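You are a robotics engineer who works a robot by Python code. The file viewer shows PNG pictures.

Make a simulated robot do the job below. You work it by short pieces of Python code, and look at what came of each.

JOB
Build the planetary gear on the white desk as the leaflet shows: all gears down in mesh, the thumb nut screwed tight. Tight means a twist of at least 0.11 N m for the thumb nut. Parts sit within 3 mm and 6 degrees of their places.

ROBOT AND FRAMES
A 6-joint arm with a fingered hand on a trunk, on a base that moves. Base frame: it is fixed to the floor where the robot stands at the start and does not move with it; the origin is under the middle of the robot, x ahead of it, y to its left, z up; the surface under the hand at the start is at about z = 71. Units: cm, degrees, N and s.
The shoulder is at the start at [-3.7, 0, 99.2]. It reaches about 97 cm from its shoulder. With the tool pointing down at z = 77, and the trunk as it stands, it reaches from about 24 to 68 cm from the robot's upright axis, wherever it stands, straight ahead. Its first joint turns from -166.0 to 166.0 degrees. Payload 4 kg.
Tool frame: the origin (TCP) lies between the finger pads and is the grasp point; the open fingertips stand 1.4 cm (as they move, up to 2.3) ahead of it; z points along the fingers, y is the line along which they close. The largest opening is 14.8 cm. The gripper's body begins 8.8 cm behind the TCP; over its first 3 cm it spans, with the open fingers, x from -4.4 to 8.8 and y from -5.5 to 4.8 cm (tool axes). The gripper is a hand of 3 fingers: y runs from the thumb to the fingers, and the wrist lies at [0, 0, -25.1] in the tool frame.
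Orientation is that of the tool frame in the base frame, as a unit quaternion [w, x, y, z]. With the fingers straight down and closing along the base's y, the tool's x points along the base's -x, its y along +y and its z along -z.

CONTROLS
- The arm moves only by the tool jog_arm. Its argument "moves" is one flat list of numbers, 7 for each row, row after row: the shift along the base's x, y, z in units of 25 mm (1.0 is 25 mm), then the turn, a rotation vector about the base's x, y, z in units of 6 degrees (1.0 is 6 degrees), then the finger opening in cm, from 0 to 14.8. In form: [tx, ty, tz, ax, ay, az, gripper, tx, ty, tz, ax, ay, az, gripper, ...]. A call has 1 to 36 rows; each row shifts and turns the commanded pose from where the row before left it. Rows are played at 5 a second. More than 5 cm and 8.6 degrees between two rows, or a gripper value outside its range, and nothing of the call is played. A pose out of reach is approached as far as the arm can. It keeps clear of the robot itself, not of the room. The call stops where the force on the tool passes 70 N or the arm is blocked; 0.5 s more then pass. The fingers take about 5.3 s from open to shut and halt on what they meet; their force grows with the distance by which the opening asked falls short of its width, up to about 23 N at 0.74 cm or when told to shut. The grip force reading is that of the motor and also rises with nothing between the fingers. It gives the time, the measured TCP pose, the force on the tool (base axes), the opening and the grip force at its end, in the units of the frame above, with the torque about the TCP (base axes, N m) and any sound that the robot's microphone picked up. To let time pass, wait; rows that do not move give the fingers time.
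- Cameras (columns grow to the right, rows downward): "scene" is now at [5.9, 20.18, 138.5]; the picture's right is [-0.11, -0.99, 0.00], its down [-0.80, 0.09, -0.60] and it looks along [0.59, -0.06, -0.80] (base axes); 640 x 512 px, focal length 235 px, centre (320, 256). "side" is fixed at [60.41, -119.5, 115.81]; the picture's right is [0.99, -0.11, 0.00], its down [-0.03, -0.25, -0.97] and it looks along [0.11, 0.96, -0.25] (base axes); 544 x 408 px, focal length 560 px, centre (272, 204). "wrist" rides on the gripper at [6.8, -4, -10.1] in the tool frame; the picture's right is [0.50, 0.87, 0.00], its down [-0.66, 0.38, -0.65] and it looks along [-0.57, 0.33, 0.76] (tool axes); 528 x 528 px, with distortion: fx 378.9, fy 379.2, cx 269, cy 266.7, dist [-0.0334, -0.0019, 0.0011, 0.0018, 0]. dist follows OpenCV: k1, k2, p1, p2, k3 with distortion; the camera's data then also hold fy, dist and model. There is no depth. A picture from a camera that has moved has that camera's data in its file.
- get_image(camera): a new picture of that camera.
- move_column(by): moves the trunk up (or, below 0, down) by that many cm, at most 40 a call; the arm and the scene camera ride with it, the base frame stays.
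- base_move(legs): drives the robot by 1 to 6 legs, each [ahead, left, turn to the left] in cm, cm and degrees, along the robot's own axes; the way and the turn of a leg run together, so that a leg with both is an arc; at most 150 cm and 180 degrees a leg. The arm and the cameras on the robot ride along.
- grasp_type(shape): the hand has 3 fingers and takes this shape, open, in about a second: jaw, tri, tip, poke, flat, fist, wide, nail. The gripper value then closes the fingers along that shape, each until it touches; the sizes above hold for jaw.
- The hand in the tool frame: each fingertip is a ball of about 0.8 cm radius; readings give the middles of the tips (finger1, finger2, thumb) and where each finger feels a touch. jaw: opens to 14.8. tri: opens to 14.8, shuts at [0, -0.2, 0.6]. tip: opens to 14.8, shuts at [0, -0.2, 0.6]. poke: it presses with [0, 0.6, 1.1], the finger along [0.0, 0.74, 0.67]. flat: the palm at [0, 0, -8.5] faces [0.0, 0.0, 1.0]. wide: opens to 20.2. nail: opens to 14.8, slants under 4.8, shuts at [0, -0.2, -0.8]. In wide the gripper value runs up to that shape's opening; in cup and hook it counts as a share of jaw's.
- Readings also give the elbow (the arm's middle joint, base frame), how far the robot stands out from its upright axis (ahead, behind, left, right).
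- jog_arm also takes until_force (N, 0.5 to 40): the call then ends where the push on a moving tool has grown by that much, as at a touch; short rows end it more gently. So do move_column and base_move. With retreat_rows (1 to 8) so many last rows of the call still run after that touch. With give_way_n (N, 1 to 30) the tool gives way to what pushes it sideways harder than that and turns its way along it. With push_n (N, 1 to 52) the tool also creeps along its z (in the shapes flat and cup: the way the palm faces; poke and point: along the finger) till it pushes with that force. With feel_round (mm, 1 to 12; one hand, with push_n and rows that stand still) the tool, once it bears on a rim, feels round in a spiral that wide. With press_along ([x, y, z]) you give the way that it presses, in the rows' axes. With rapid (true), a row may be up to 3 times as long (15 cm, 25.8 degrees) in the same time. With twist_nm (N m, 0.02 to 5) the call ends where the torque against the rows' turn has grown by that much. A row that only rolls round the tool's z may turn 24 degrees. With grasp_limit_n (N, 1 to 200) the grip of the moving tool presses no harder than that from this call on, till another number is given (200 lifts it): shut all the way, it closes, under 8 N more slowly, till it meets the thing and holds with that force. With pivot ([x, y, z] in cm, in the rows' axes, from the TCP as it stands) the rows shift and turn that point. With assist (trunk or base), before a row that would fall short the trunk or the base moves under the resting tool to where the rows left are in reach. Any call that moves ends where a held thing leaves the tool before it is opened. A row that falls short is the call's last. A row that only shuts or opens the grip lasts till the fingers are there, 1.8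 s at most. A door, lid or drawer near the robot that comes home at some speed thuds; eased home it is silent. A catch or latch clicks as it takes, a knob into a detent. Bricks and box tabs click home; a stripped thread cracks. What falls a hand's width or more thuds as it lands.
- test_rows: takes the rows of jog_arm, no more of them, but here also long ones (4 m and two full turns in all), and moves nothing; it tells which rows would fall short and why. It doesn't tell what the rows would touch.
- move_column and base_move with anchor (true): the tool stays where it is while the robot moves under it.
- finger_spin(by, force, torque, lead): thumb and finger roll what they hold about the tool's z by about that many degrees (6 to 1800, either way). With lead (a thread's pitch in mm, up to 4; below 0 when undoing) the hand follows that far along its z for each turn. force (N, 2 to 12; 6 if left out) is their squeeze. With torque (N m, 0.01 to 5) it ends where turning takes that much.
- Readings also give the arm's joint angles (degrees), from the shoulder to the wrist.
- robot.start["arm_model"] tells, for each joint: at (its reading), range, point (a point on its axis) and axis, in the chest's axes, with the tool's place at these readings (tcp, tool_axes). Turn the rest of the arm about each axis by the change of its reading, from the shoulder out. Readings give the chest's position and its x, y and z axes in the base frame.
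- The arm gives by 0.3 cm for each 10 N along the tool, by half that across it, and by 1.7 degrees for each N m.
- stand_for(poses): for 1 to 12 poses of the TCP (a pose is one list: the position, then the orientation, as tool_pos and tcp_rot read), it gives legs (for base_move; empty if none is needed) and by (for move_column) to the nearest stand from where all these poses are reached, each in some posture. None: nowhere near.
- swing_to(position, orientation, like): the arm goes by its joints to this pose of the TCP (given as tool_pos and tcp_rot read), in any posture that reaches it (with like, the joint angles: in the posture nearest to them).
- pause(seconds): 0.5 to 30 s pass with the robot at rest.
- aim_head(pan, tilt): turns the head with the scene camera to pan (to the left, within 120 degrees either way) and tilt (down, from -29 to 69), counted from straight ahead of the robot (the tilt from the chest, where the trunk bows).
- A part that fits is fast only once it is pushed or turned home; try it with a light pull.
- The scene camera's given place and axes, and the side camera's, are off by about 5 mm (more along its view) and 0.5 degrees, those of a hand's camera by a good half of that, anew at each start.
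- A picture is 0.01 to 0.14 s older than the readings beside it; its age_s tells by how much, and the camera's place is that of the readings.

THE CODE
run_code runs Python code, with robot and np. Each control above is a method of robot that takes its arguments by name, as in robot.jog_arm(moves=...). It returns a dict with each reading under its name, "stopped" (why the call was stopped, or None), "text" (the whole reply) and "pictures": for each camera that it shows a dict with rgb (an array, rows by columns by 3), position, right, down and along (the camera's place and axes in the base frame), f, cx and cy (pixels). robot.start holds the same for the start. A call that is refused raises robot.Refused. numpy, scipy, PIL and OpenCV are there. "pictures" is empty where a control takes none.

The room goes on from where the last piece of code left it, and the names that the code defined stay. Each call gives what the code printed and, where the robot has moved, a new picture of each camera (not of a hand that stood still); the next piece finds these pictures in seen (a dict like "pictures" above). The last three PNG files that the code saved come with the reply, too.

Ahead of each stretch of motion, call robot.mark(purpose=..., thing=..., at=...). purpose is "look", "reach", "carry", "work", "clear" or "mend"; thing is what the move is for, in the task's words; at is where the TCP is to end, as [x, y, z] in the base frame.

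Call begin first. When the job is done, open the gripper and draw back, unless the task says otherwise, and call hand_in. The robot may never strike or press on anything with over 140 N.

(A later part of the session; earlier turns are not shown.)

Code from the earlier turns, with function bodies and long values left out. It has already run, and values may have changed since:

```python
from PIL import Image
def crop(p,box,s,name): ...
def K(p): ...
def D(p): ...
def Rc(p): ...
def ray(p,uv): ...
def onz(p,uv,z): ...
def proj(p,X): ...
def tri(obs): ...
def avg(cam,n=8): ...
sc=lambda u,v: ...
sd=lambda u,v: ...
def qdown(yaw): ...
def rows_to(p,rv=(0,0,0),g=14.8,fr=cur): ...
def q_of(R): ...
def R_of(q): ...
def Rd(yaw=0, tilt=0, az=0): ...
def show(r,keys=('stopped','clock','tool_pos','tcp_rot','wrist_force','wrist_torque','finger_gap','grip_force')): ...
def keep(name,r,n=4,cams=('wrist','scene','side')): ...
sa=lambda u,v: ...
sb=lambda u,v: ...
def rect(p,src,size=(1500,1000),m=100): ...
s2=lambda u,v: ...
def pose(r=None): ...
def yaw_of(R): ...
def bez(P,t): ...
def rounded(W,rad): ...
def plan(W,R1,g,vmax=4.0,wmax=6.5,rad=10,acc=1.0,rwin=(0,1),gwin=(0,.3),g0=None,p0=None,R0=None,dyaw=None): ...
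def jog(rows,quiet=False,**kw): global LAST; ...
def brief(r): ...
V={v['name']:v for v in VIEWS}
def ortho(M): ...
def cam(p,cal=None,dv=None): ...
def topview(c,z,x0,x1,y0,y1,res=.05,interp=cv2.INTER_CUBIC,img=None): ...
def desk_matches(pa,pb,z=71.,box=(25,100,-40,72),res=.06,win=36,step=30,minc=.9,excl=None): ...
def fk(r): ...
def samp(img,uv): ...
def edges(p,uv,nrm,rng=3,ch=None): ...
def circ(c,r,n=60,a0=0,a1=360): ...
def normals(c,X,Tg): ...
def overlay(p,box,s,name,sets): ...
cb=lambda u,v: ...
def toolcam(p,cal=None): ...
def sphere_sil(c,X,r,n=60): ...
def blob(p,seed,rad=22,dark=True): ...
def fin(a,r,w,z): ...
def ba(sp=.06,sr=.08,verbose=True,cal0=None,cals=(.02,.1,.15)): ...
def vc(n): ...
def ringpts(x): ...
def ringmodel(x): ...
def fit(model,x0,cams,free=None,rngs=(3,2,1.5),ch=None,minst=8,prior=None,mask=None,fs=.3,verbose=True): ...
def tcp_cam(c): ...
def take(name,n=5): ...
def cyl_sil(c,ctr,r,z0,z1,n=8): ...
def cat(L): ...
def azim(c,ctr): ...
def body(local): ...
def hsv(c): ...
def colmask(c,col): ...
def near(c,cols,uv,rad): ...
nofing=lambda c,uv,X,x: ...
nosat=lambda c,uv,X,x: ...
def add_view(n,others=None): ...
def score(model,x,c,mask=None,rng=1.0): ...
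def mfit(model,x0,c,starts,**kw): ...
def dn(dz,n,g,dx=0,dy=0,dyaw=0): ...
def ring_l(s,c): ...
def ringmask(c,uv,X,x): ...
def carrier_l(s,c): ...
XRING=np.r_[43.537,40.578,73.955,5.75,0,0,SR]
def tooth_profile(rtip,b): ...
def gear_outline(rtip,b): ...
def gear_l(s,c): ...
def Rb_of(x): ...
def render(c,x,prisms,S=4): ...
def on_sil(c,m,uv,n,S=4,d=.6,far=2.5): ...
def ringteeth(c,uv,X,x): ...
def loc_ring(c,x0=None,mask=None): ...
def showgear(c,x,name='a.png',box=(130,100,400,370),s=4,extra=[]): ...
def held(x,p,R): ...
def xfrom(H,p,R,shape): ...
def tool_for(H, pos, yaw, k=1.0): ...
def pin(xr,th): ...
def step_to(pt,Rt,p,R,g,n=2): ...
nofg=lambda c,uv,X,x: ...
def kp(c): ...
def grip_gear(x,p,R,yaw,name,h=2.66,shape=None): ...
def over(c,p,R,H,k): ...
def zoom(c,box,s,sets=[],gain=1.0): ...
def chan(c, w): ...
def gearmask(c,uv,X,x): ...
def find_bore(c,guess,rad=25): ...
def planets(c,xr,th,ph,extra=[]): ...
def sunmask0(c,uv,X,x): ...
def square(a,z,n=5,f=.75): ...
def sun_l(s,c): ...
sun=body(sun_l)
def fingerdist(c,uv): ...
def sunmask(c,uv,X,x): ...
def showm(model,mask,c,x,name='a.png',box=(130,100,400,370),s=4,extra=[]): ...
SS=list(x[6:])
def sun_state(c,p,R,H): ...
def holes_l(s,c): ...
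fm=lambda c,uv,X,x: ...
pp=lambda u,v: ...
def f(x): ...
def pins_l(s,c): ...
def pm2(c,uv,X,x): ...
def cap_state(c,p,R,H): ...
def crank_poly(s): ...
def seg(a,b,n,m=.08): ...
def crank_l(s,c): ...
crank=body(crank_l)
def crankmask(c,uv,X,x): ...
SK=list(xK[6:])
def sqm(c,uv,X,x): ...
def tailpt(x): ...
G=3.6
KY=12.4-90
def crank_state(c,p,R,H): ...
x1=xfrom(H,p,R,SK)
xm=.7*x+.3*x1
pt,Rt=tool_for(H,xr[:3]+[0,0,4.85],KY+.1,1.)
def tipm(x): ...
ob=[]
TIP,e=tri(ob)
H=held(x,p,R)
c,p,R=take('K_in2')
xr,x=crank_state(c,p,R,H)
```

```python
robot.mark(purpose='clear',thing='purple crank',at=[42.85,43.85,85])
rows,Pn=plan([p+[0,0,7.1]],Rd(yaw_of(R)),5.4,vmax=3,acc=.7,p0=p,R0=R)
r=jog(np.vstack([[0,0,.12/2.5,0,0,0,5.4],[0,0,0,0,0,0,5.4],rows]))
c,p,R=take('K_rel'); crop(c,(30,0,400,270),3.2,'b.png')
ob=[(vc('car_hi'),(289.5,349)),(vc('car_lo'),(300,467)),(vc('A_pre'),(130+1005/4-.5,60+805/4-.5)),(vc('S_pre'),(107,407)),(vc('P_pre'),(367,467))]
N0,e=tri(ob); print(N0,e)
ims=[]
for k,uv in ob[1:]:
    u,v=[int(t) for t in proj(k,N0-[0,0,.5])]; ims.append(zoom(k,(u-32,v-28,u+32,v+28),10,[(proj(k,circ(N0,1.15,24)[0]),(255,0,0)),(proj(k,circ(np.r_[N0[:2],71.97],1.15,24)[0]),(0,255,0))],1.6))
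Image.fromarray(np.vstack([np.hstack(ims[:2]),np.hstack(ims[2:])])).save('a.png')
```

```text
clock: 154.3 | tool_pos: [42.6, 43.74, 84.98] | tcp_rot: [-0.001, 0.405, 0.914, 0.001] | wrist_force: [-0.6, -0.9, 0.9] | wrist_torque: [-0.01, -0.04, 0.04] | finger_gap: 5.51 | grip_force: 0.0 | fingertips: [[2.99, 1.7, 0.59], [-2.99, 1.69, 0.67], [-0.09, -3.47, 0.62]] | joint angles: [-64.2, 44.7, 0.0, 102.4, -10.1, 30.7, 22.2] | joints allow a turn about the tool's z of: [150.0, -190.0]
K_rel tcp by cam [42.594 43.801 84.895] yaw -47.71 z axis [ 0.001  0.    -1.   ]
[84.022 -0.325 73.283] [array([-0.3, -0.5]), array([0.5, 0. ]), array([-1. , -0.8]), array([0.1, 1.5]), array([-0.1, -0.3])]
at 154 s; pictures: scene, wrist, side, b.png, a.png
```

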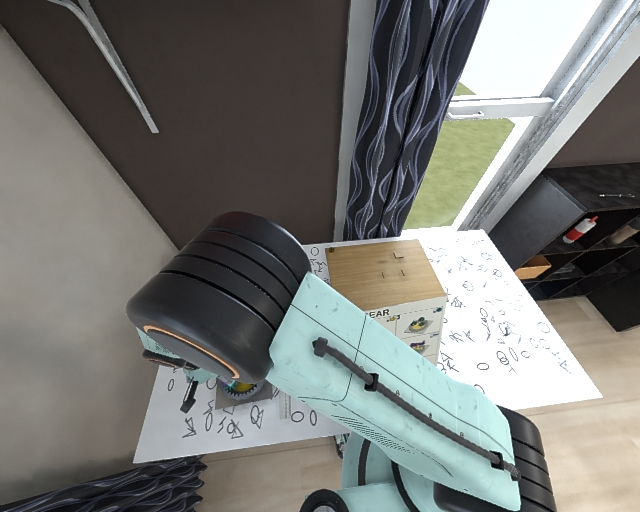

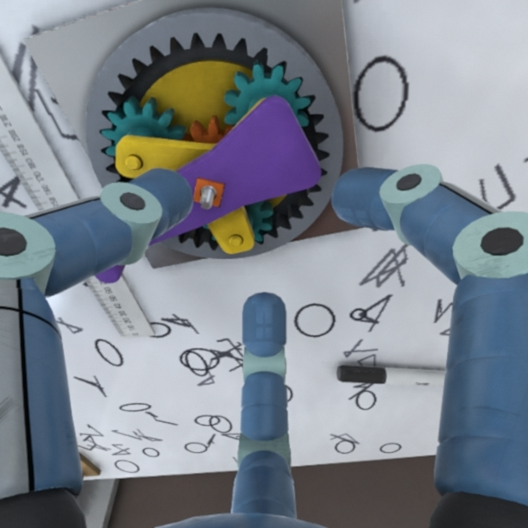

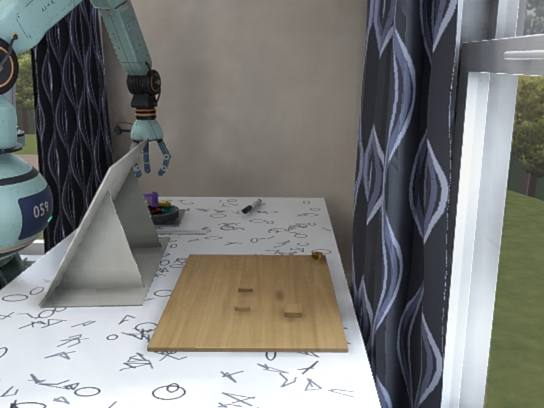

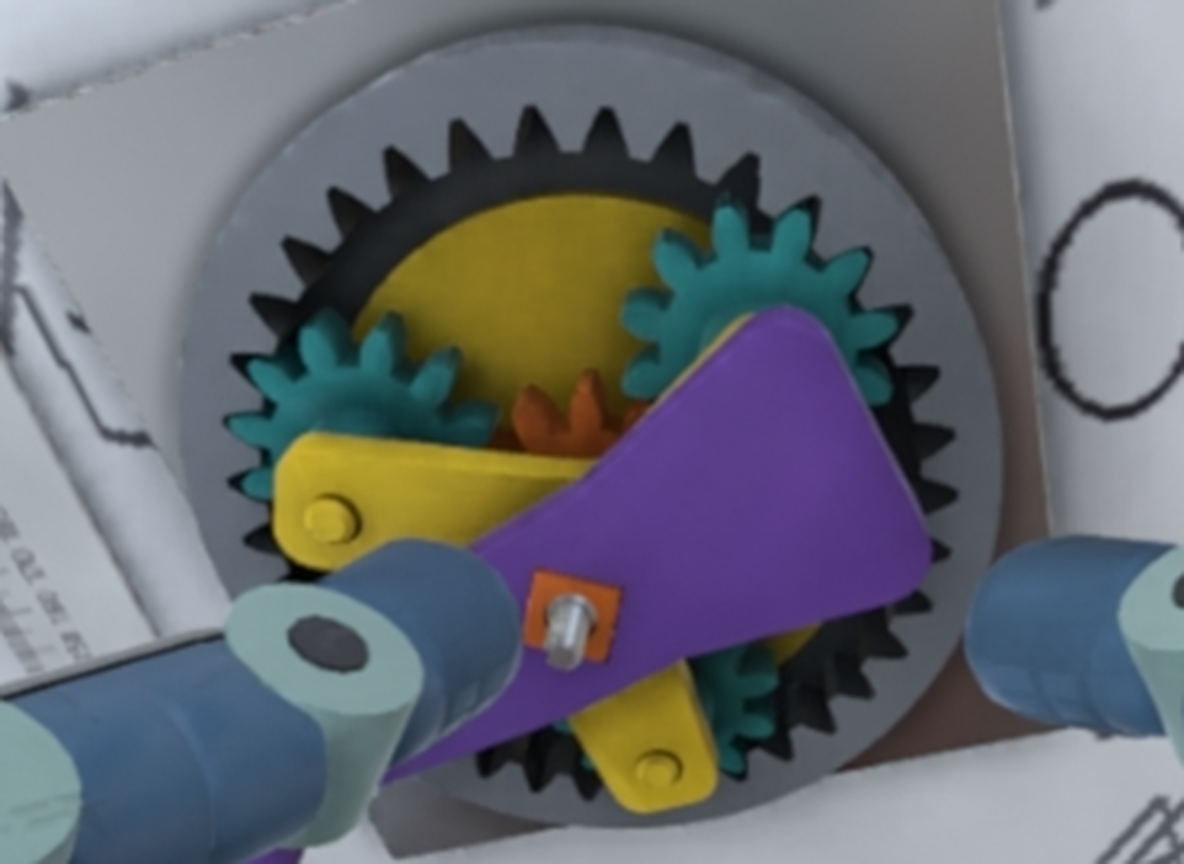

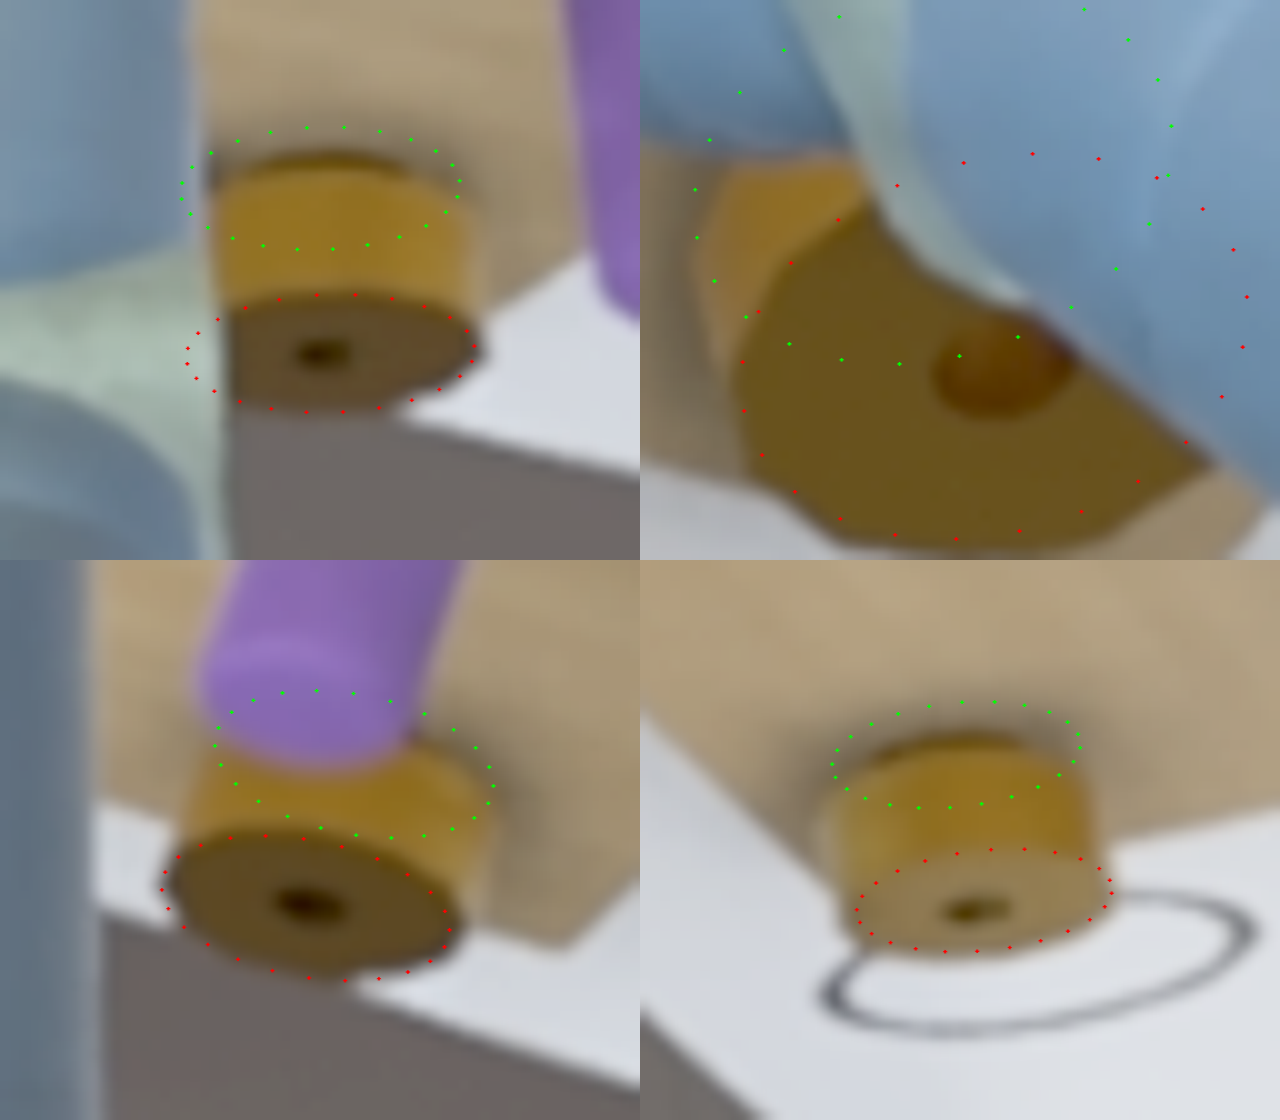

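```python
robot.mark(purpose='reach',thing='thumb nut',at=[N0[0],N0[1],73.47])
rows,Pn=plan([(64,41,86),(N0[0]-.3,N0[1],83),(N0[0],N0[1],75.6)],Rd(45),3.9,vmax=4,acc=.8,rad=[16,5],p0=p,R0=R)
t=robot.test_rows(moves=list(rows.ravel())+[.1,0,-.9,0,0,0,3.9])['text']; print(len(rows),t); assert t.startswith('every')
r=jog(rows); c,p,R=take('N_pre'); print(r['elbow'])
Image.fromarray(zoom(c,(200,130,330,260),8,[(proj(c,circ(N0,1.2,24)[0]),(255,0,0))],1.5)).save('a.png')
Image.fromarray(np.hstack([zoom(V['P_in']['wrist'],(245,260,290,315),12),zoom(V['S_in']['wrist'],(246,258,291,313),12),zoom(V['A_in']['wrist'],(116,322,161,377),12)])).save('b.png')
```

```text
23 every row is in reach
fingertips at the last pose, as now bent (base frame): [[81.2, -1.2, 72.8], [85.4, 3.0, 72.8], [87.0, -2.8, 72.8]]
clock: 159.3 | tool_pos: [84.21, -0.27, 75.51] | tcp_rot: [0.001, -0.382, 0.924, 0.0] | wrist_force: [-0.3, 0.1, -1.4] | wrist_torque: [0.04, 0.0, 0.01] | finger_gap: 3.89 | grip_force: 0.0 | fingertips: [[2.41, 1.18, 0.58], [-2.36, 1.42, 0.55], [0.04, -2.71, 0.57]] | joint angles: [-6.7, 80.3, 0.0, 33.2, -0.8, 60.8, -136.1] | joints allow a turn about the tool's z of: [300.0, -30.0]
N_pre tcp by cam [84.221 -0.33  75.497] yaw 44.84 z axis [ 0.    -0.001 -1.   ]
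[52.19, 0.35, 113.91]
at 159 s; pictures: scene, wrist, side, a.png, b.png
```

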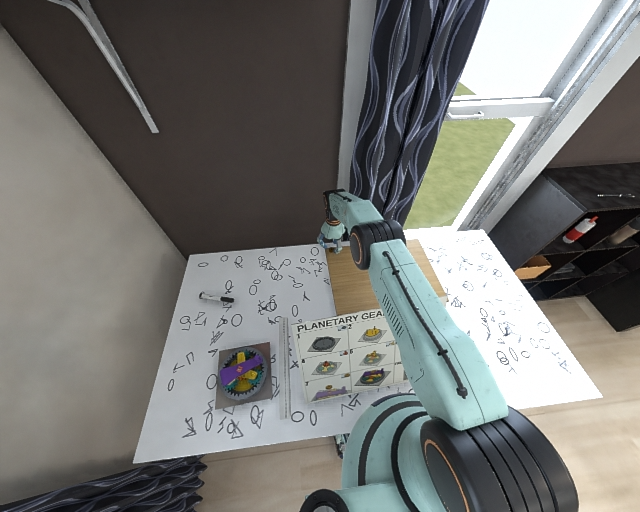

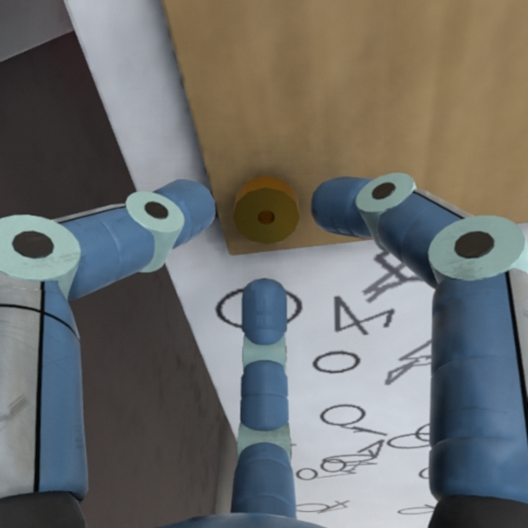

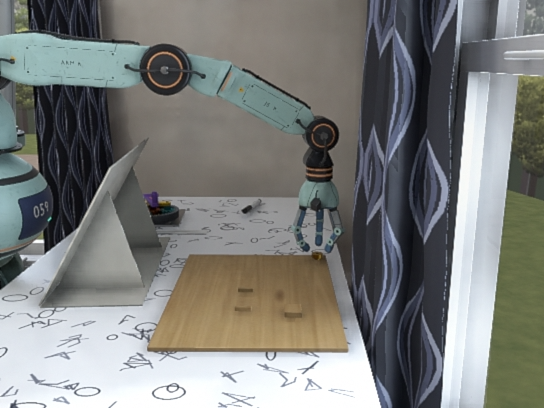

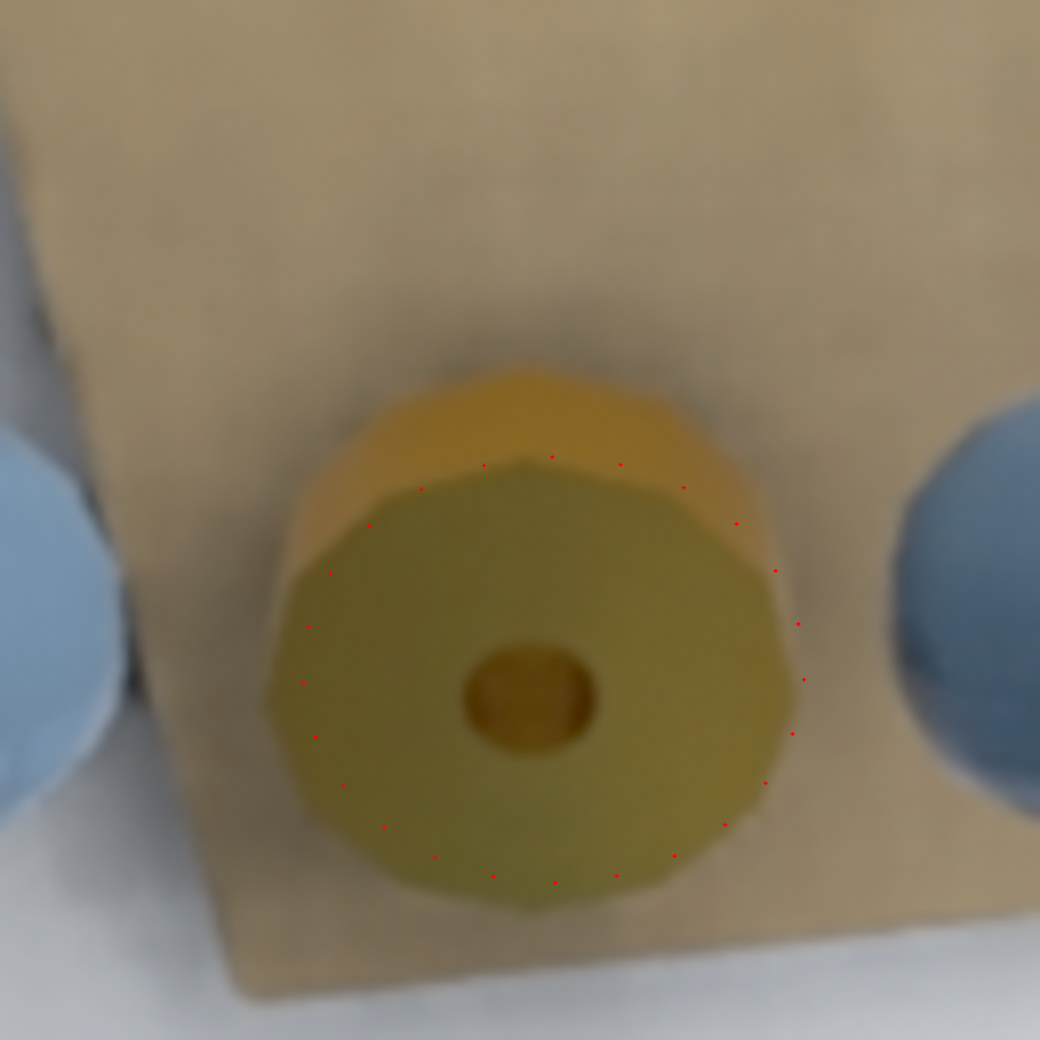

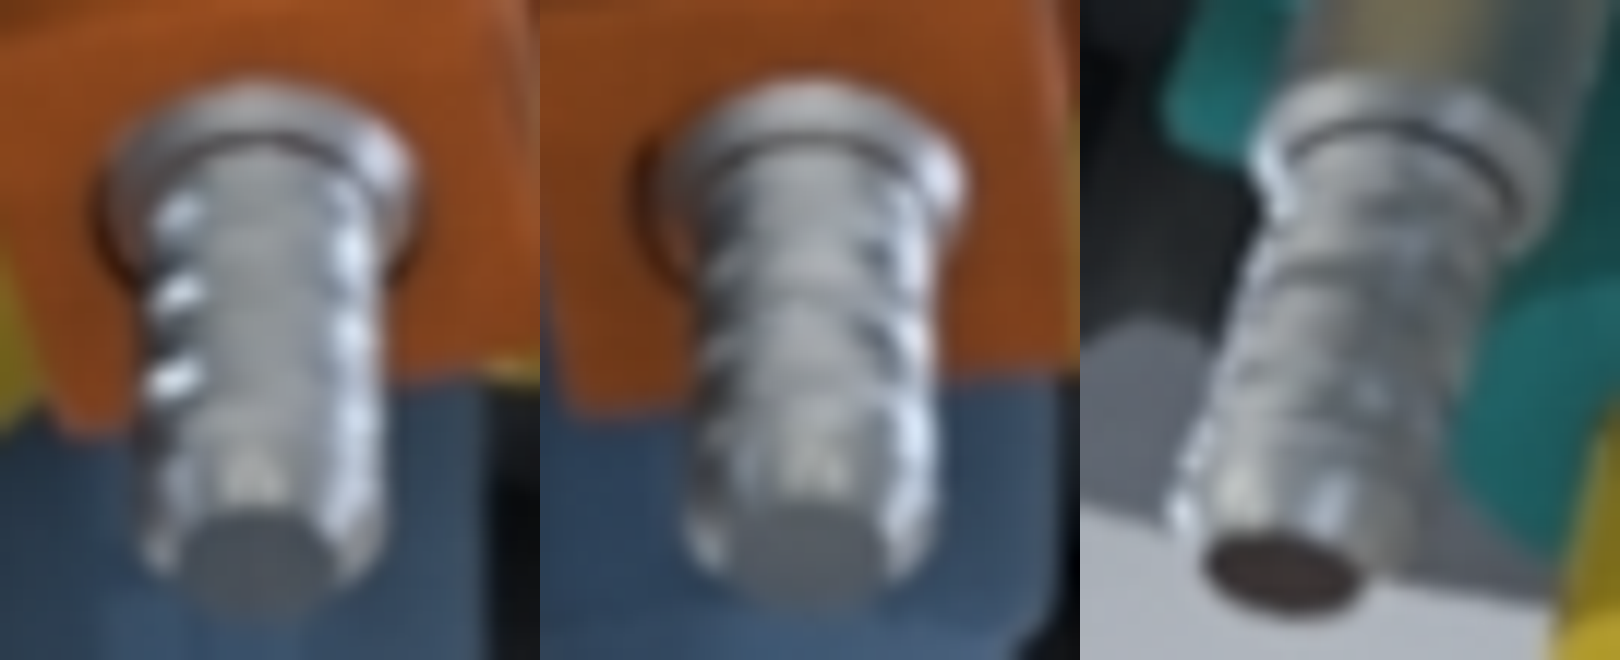

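```python
def nut_l(s,c):
    Rn,rh,h=s; o=circ((0,0,0),Rn,12)[0]; az=azim(c,(0,0)); L=[circ((0,0,0),rh,20)]
    for i in range(12): L.append(seg(o[i],o[(i+1)%12],4,.2))
    for i in range(12): L.append(seg(o[i]-[0,0,h],o[(i+1)%12]-[0,0,h],4,.2))
    return cat(L)
nut=body(nut_l)
def nutmask(c,uv,X,x):
    s=x[6:]; m=render(c,x,[(circ((0,0,0),s[0],12)[0],-s[2],0)])
    n=normals(c,*nut(x,c))[1]; ok=on_sil(c,m,uv,n); ok[:68]=True
    return ok&(fingerdist(c,uv)>3)
g=onz(c,(200+531/8-.5,130+699/8-.5),N0[2])
xN,O=fit(nut,np.r_[g,15,0,0,1.26,.32,.95],[c],free=[0,1,3,6,7,8],mask=nutmask,rngs=(2,1.5,1.2),minst=5)
print('board corner here',onz(c,(200+238/8-.5,130+1002/8-.5),71.97),'car_hi',onz(vc('car_hi'),(303,355.5),71.97))
for n in ('car_lo','S_pre','A_pre'): fit(nut,np.r_[N0,xN[3:]],[vc(n)],free=[0,1,6,8],mask=nutmask,rngs=(2,1.5,1.2),minst=5)
SN=list(xN[6:]); showm(nut,nutmask,c,xN,'b.png',(215,160,315,260),8)
yw=60+((xN[3]+15-90+15)%30-15); print('yaw',yw)
Rt=Rd(yw); tgt=xN[:3]-Rt.apply([.04,-.03,.17])
rows,Pn=plan([tgt],Rt,3.9,vmax=.8,acc=.4,p0=p,R0=R,wmax=6); G=1.7
t=robot.test_rows(moves=list(rows.ravel()))['text']; print(len(rows),t)
```

```text
fit [84.158 -0.252 73.283 14.979  0.     0.     1.294  0.324  0.903] sd [0.002 0.002 0.656 0.002 0.003 0.01 ] n 89 med 0.07
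board corner here [86.576  2.108 71.97 ] car_hi [86.149  2.387 71.97 ]
fit [83.993 -0.316 73.283 14.979  0.     0.     1.255  0.324  0.922] sd [0.011 0.01  0.01  0.009] n 69 med 0.10
fit [83.928 -0.29  73.283 14.979  0.     0.     1.255  0.324  0.9  ] sd [0.009 0.005 0.005 0.012] n 85 med 0.12
fit [84.077 -0.241 73.283 14.979  0.     0.     1.287  0.324  0.924] sd [0.005 0.004 0.005 0.023] n 48 med 0.09
yaw 59.97858945292556
5 every row is in reach
fingertips at the last pose, as now bent (base frame): [[81.8, -1.6, 73.0], [84.1, 2.6, 73.0], [86.5, -1.5, 73.0]]
at 159 s; pictures: scene, wrist, side, b.png
```

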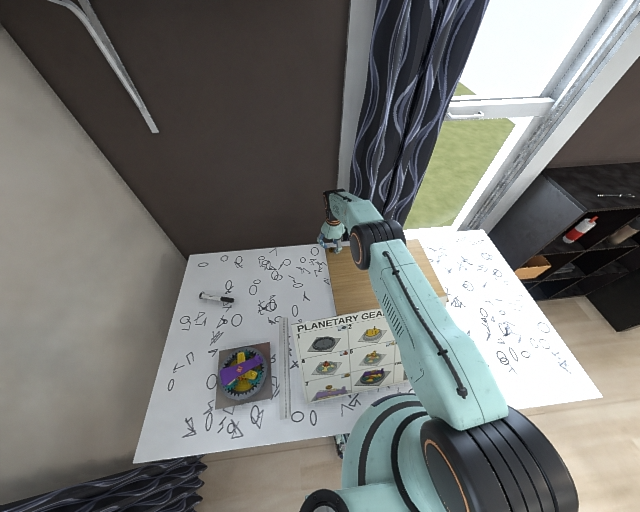

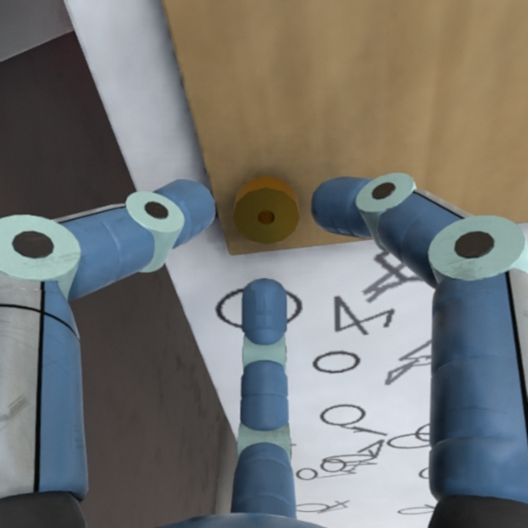

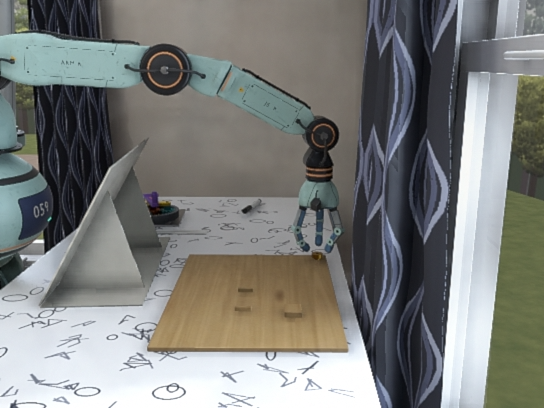

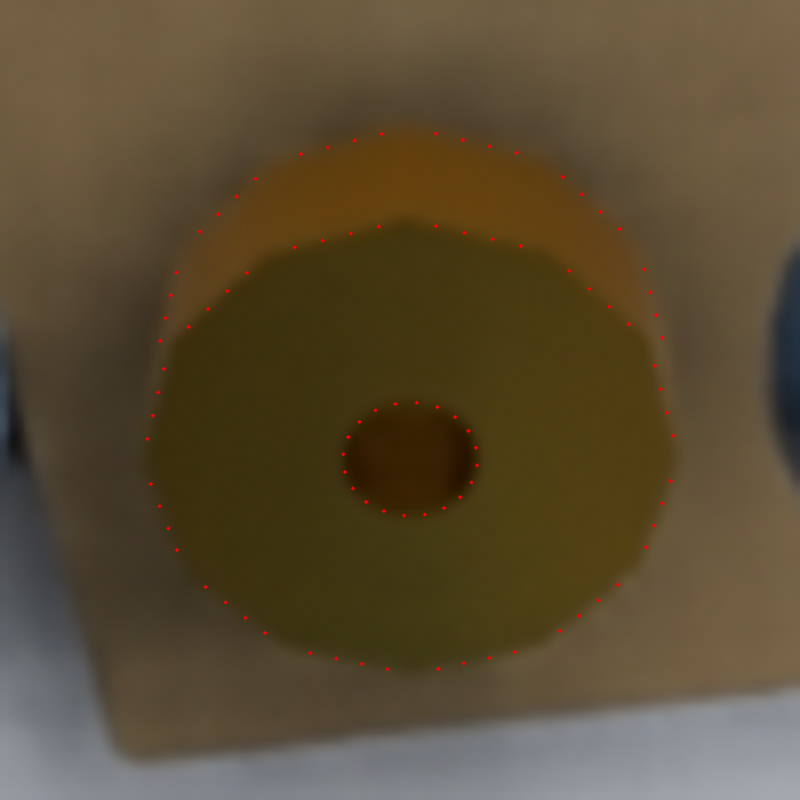

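```python
r=jog(np.vstack([rows,[[0,0,0,0,0,0,G]]*2]),grasp_limit_n=10); c,p,R=take('N_grip')
x=mfit(nut,np.r_[p+R.apply([.04,-.03,.1]),xN[3:]],c,[(f_,e,0,0) for e in (-.15,0,.15) for f_ in (-.15,0,.15)],free=range(6),mask=nutmask,rngs=(5,4,3,2,1.5),minst=5)
print('in tool',R.inv().apply(x[:3]-p))
def shownut(c,x,extra=[],box=(200,180,330,300),s=8):
    X=nut(x,c)[0]; uv=proj(c,X); Image.fromarray(zoom(c,box,s,[(uv[nutmask(c,uv,X,x)],(255,0,0))]+extra,1.5)).save('a.png')
shownut(c,x)
```

```text
clock: 161.9 | tool_pos: [84.12, -0.3, 73.58] | tcp_rot: [0.0, -0.501, 0.865, 0.0] | wrist_force: [0.0, -0.3, 1.0] | mean force: [-0.45, -0.27, 0.37] | wrist_torque: [0.01, 0.02, 0.0] | finger_gap: 2.31 | grip_force: 9.8 | fingertips: [[1.66, 0.88, 0.6], [-1.62, 0.96, 0.58], [-0.04, -1.85, 0.57]] | touch: [[1.1, 0.52, 0.61], [-1.1, 0.67, 0.53], [0.11, -1.2, 0.47]] | joint angles: [-6.7, 83.8, 0.0, 28.7, -0.7, 61.8, -151.4] | joints allow a turn about the tool's z of: [320.0, -20.0]
N_grip tcp by cam [84.238 -0.332 73.63 ] yaw 60.18 z axis [-0.002 -0.001 -1.   ]
fit [84.226 -0.397 73.434 16.112 -0.261 -0.792  1.294  0.324  0.903] sd [0.003 0.013 0.018 0.813 0.273 0.391] n 57 med 0.05
in tool [ 0.061 -0.022  0.197]
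at 162 s; pictures: scene, wrist, side, a.png
```

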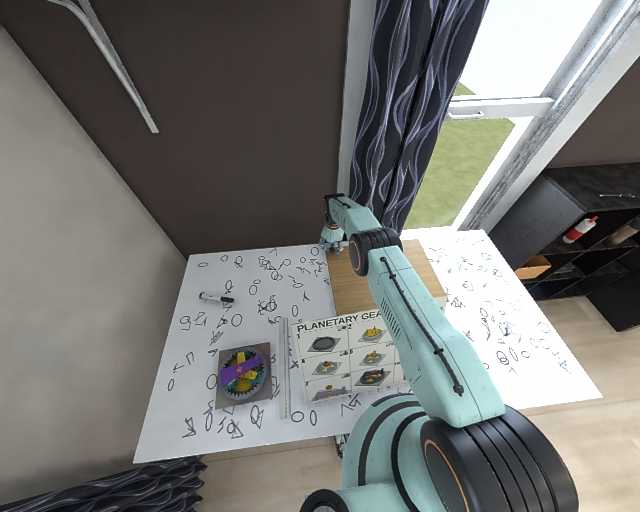

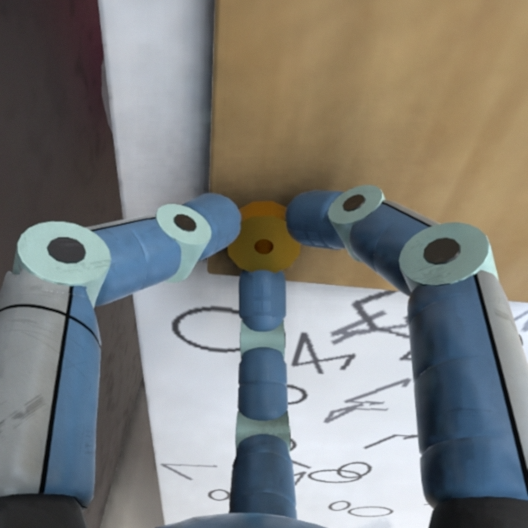

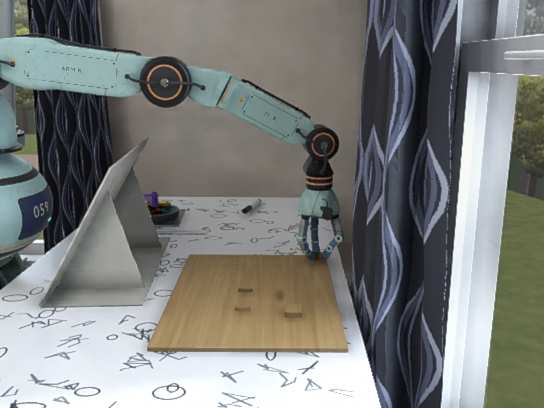

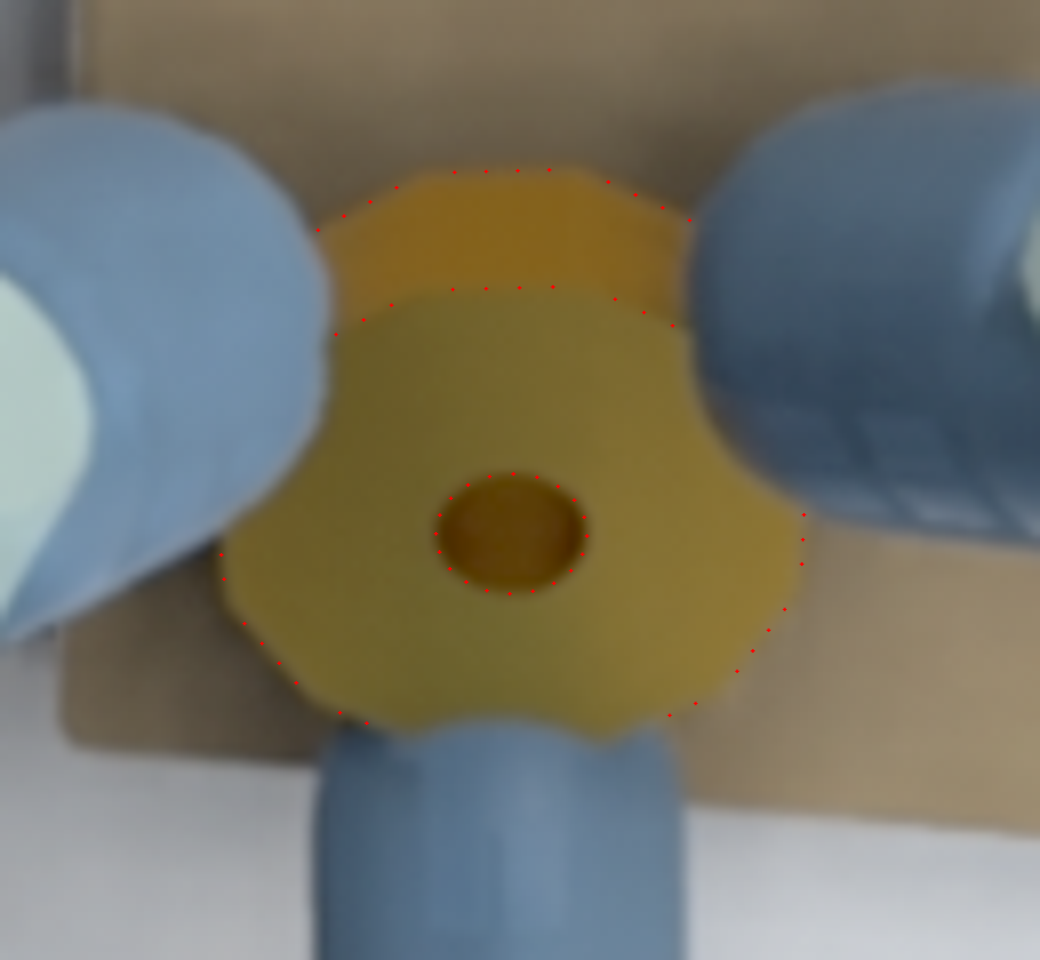

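```python
H=held(x,p,R)
pt,Rt=tool_for(H,XRING[:3]+[.05,0,6.95],x[3]+73,.4)
robot.mark(purpose='carry',thing='thumb nut',at=list(pt-[0,0,1.0]))
rows,Pn=plan([(p[0]-.6,p[1],84),(66,39,85.5),(pt[0],pt[1],85.5),pt],Rt,G,vmax=4,acc=.65,rad=[4.5,15,2.5],p0=p,R0=R,rwin=(.15,.97))
t=robot.test_rows(moves=list(rows.ravel()))['text']; print(len(rows),pt,yaw_of(Rt),t); assert t.startswith('every')
r=jog(rows); c,p,R=take('N_over')
def nut_state(c,p,R,H,starts=[(0,0,0,0)]):
    xr=loc_ring(c)
    x=mfit(nut,xfrom(H,p,R,SN),c,starts,free=range(6),mask=nutmask,rngs=(4,3,2,1.5),minst=5)
    print('in tool',R.inv().apply(x[:3]-p),'ring - part',xr[:3]-x[:3])
    shownut(c,x,[(proj(c,circ(xr[:3]+TIP,.2,16)[0]),(0,255,0))],box=(195,150,335,290),s=7.5); return xr,x
xr,x=nut_state(c,p,R,H); print(xr[:3]-xfrom(H,p,R,SN)[:3])
```

```text
26 [43.53  40.609 81.102] 133.18175072306525 every row is in reach
fingertips at the last pose, as now bent (base frame): [[43.9, 39.0, 80.5], [41.7, 41.3, 80.6], [44.7, 42.0, 80.6]]
clock: 167.6 | tool_pos: [43.43, 40.9, 81.11] | tcp_rot: [0.002, 0.917, -0.399, -0.003] | wrist_force: [0.4, -0.1, -0.3] | wrist_torque: [0.02, -0.01, 0.02] | finger_gap: 2.3 | grip_force: 10.0 | fingertips: [[1.66, 0.76, 0.57], [-1.45, 0.97, 0.5], [-0.04, -1.85, 0.57]] | touch: [[1.18, 0.52, 0.59], [-1.03, 0.85, 0.5], [0.06, -1.18, 0.4]] | joint angles: [-60.9, 47.8, 0.0, 105.1, -11.1, 25.0, -160.4] | joints allow a turn about the tool's z of: [330.0, -10.0]
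N_over tcp by cam [43.503 40.774 81.026] yaw 132.98 z axis [-0.009 -0.002 -1.   ]
fit [43.512 40.49  73.931  5.699  0.     0.     0.317  0.187  7.46   6.04 ] sd [0.003 0.004 0.01  0.026] n 68 med 0.09
fit [43.569 40.701 80.782 93.29   1.087  0.762  1.294  0.324  0.903] sd [0.014 0.006 0.021 0.933 0.442 0.319] n 56 med 0.13
in tool [ 0.1   -0.     0.243] ring - part [-0.057 -0.211 -6.852]
[-0.047 -0.254 -6.898]
at 168 s; pictures: scene, wrist, side, a.png
```

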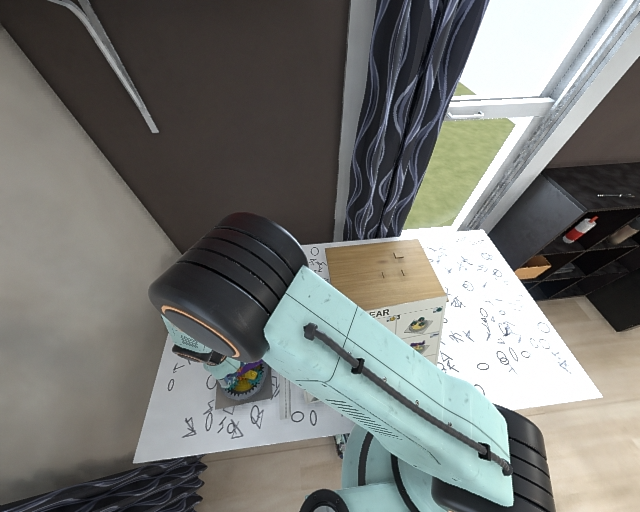

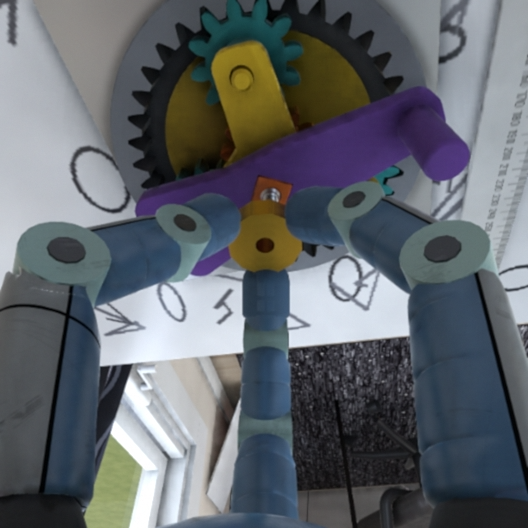

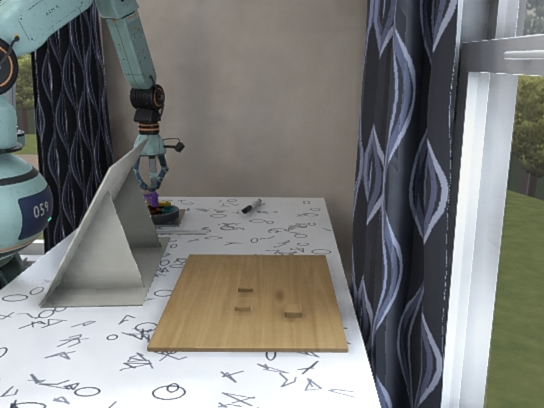

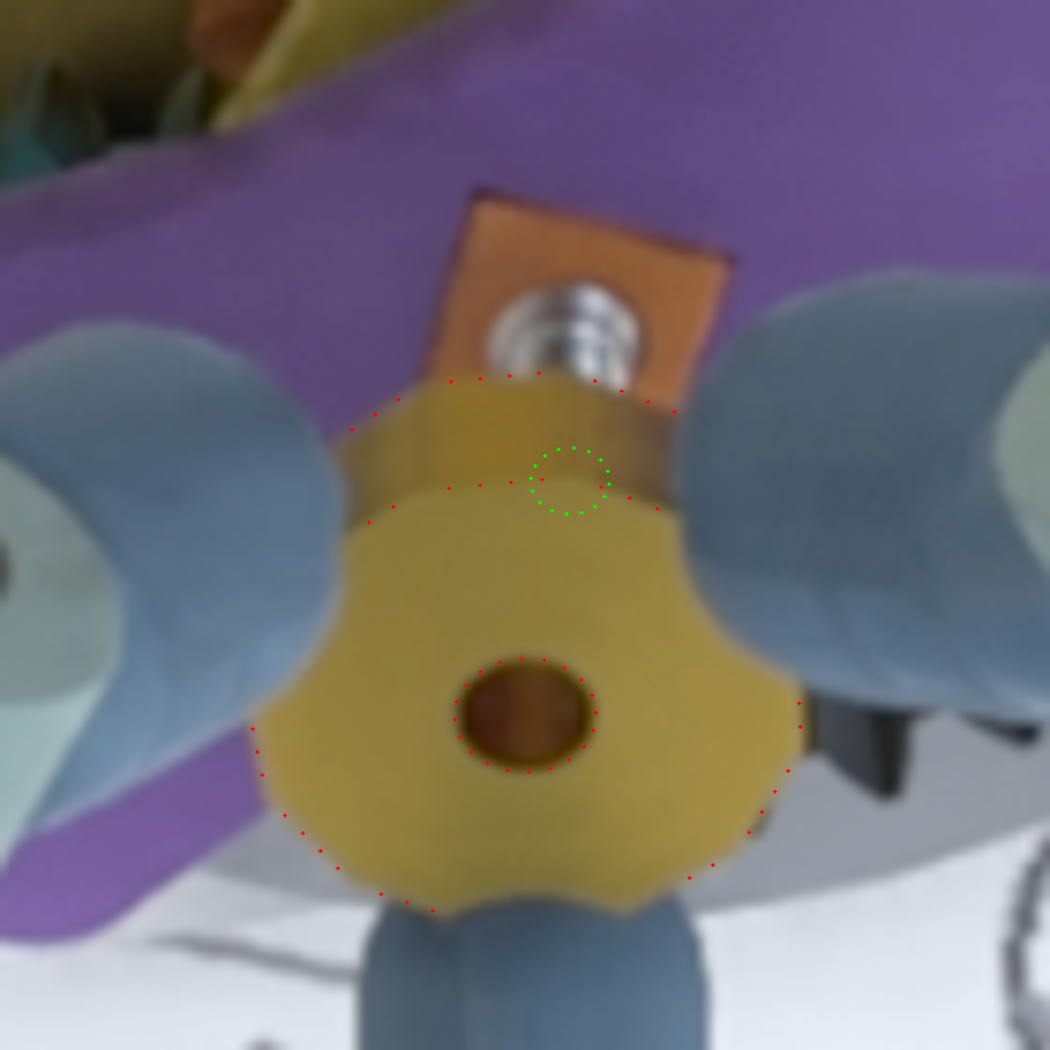

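```python
x1=xfrom(H,p,R,SN); xm=x.copy(); xm[:3]=.7*x[:3]+.3*x1[:3]; xm[1]=x[1]; H=held(xm,p,R)
pt,Rt=tool_for(H,xr[:3]+[0,-.02,6.45],x[3],0.); print(pt-p,(Rt*R.inv()).as_rotvec(degrees=True))
r=jog(step_to(pt,Rt,p,R,G,3)+dn(.9,8,G),until_force=2.5)
c,p,R=take('N_on'); xr,x=nut_state(c,p,R,H); print(xr[:3]-xfrom(H,p,R,SN)[:3],'tcp rel ring',p-xr[:3])
```

```text
[-0.056 -0.231 -0.416] [ 0.107 -0.529 -0.012]
clock: 170.1 | tool_pos: [43.42, 40.55, 79.84] | tcp_rot: [0.002, 0.917, -0.399, 0.0] | wrist_force: [0.6, -0.2, 0.0] | wrist_torque: [0.02, 0.0, -0.01] | finger_gap: 2.38 | grip_force: 9.6 | fingertips: [[1.57, 0.8, 0.53], [-1.65, 0.89, 0.52], [-0.04, -1.85, 0.57]] | touch: [[1.13, 0.49, 0.5], [-1.14, 0.74, 0.5], [0.09, -1.27, 0.49]] | joint angles: [-60.9, 49.2, 0.0, 105.3, -13.1, 23.3, -158.4] | joints allow a turn about the tool's z of: [330.0, -10.0]
N_on tcp by cam [43.443 40.555 79.719] yaw 133.01 z axis [ 0.001 -0.002 -1.   ]
fit [43.506 40.531 73.875  5.769  0.     0.     0.317  0.187  7.46   6.04 ] sd [0.003 0.003 0.008 0.021] n 83 med 0.07
fit [43.562 40.52  79.606 90.021 -1.539 -0.198  1.294  0.324  0.903] sd [0.013 0.005 0.019 0.824 0.385 0.298] n 57 med 0.14
in tool [ 0.107 -0.064  0.113] ring - part [-0.057  0.011 -5.731]
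[-0.002  0.05  -5.615] tcp rel ring [-0.063  0.024  5.844]
at 170 s; pictures: scene, wrist, side, a.png
```

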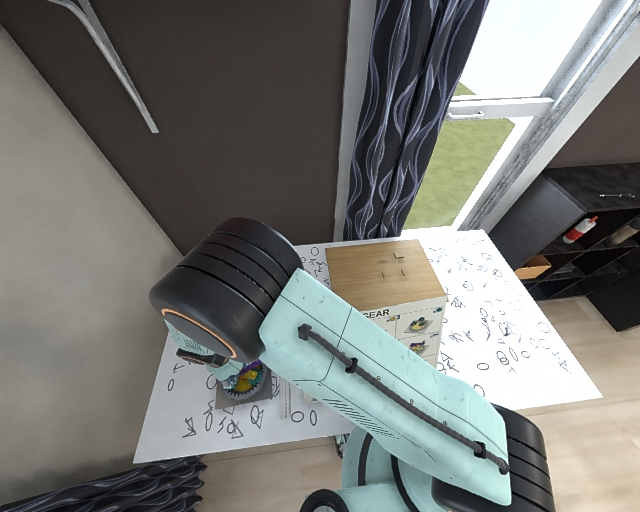

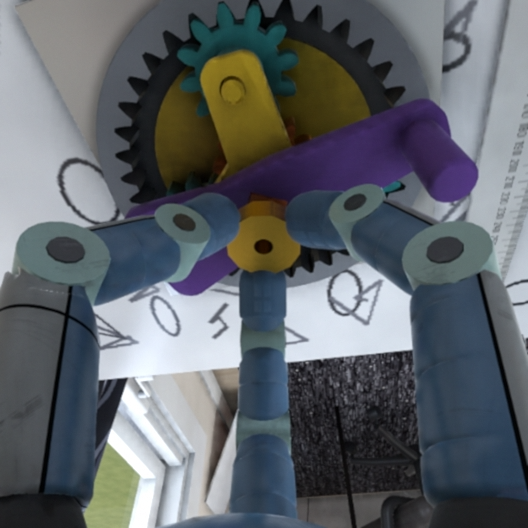

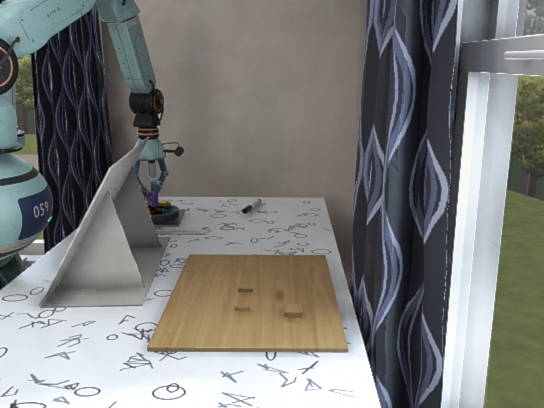

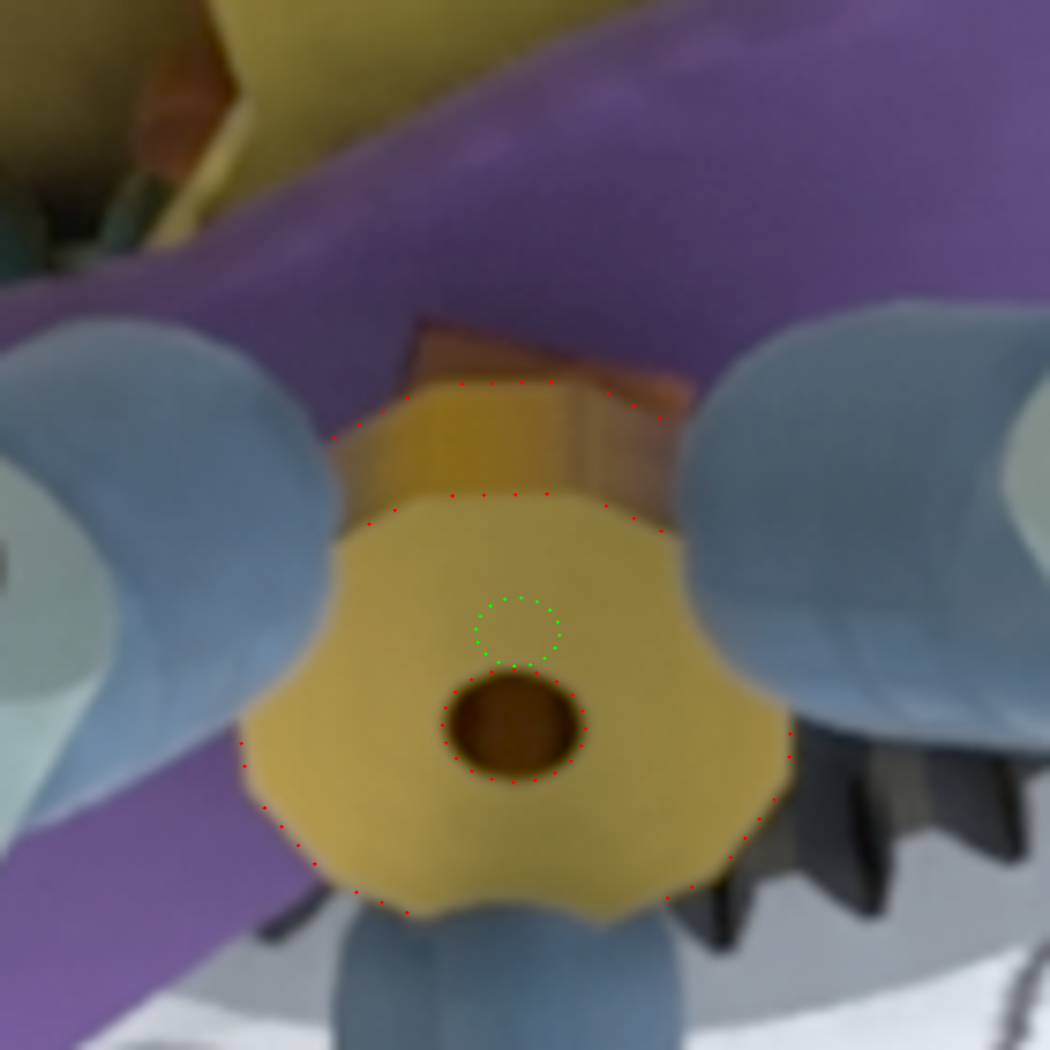

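```python
H=held(x,p,R)
robot.mark(purpose='work',thing='thumb nut',at=[43.5,40.55,79.2])
def turn_rows(total,g,wmax=18,acc=5,dz=0):
    a=abs(total); n=int(np.ceil(a/wmax+wmax/acc)); k=np.arange(n)+.5; w=np.minimum(1,np.minimum(k,n-k)/(wmax/acc)); w=w/w.sum()
    return [[0,0,dz*u/2.5,0,0,total*u/6,g] for u in w]
rows=[[0,0,0,0,0,0,G]]+turn_rows(-322,G,15,5)
r=jog(rows,push_n=3,twist_nm=.15)
c,p,R=take('N_t1'); xr,x=nut_state(c,p,R,H,[(f_,e,0,0) for e in (-.1,0,.1) for f_ in (-.1,0,.1)]); print('tcp rel ring',p-xr[:3])
```

```text
clock: 175.7 | tool_pos: [43.44, 40.57, 79.51] | tcp_rot: [0.0, 0.997, -0.079, 0.001] | wrist_force: [0.4, 0.5, 2.9] | wrist_torque: [0.01, 0.02, 0.04] | finger_gap: 2.39 | grip_force: 10.1 | fingertips: [[1.57, 0.8, 0.53], [-1.52, 0.87, 0.46], [-0.04, -1.85, 0.57]] | touch: [[1.22, 0.56, 0.57], [-1.03, 0.68, 0.5], [0.07, -1.24, 0.5]] | joint angles: [-60.8, 49.5, 0.0, 105.3, -13.2, 22.9, 163.7] | joints allow a turn about the tool's z of: [10.0, -330.0]
N_t1 tcp by cam [43.515 40.432 79.578] yaw 170.92 z axis [ 0.001 -0.001 -1.   ]
fit [43.567 40.425 74.022  4.951  0.     0.     0.317  0.187  7.46   6.04 ] sd [0.003 0.003 0.007 0.021] n 81 med 0.07
fit [ 43.67   40.459  79.511 129.79    0.42    0.09    1.294   0.324   0.903] sd [0.013 0.006 0.02  0.887 0.446 0.33 ] n 53 med 0.15
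in tool [ 0.148 -0.052  0.068] ring - part [-0.103 -0.035 -5.489]
tcp rel ring [-0.052  0.007  5.556]
at 176 s; pictures: scene, wrist, side, a.png
```

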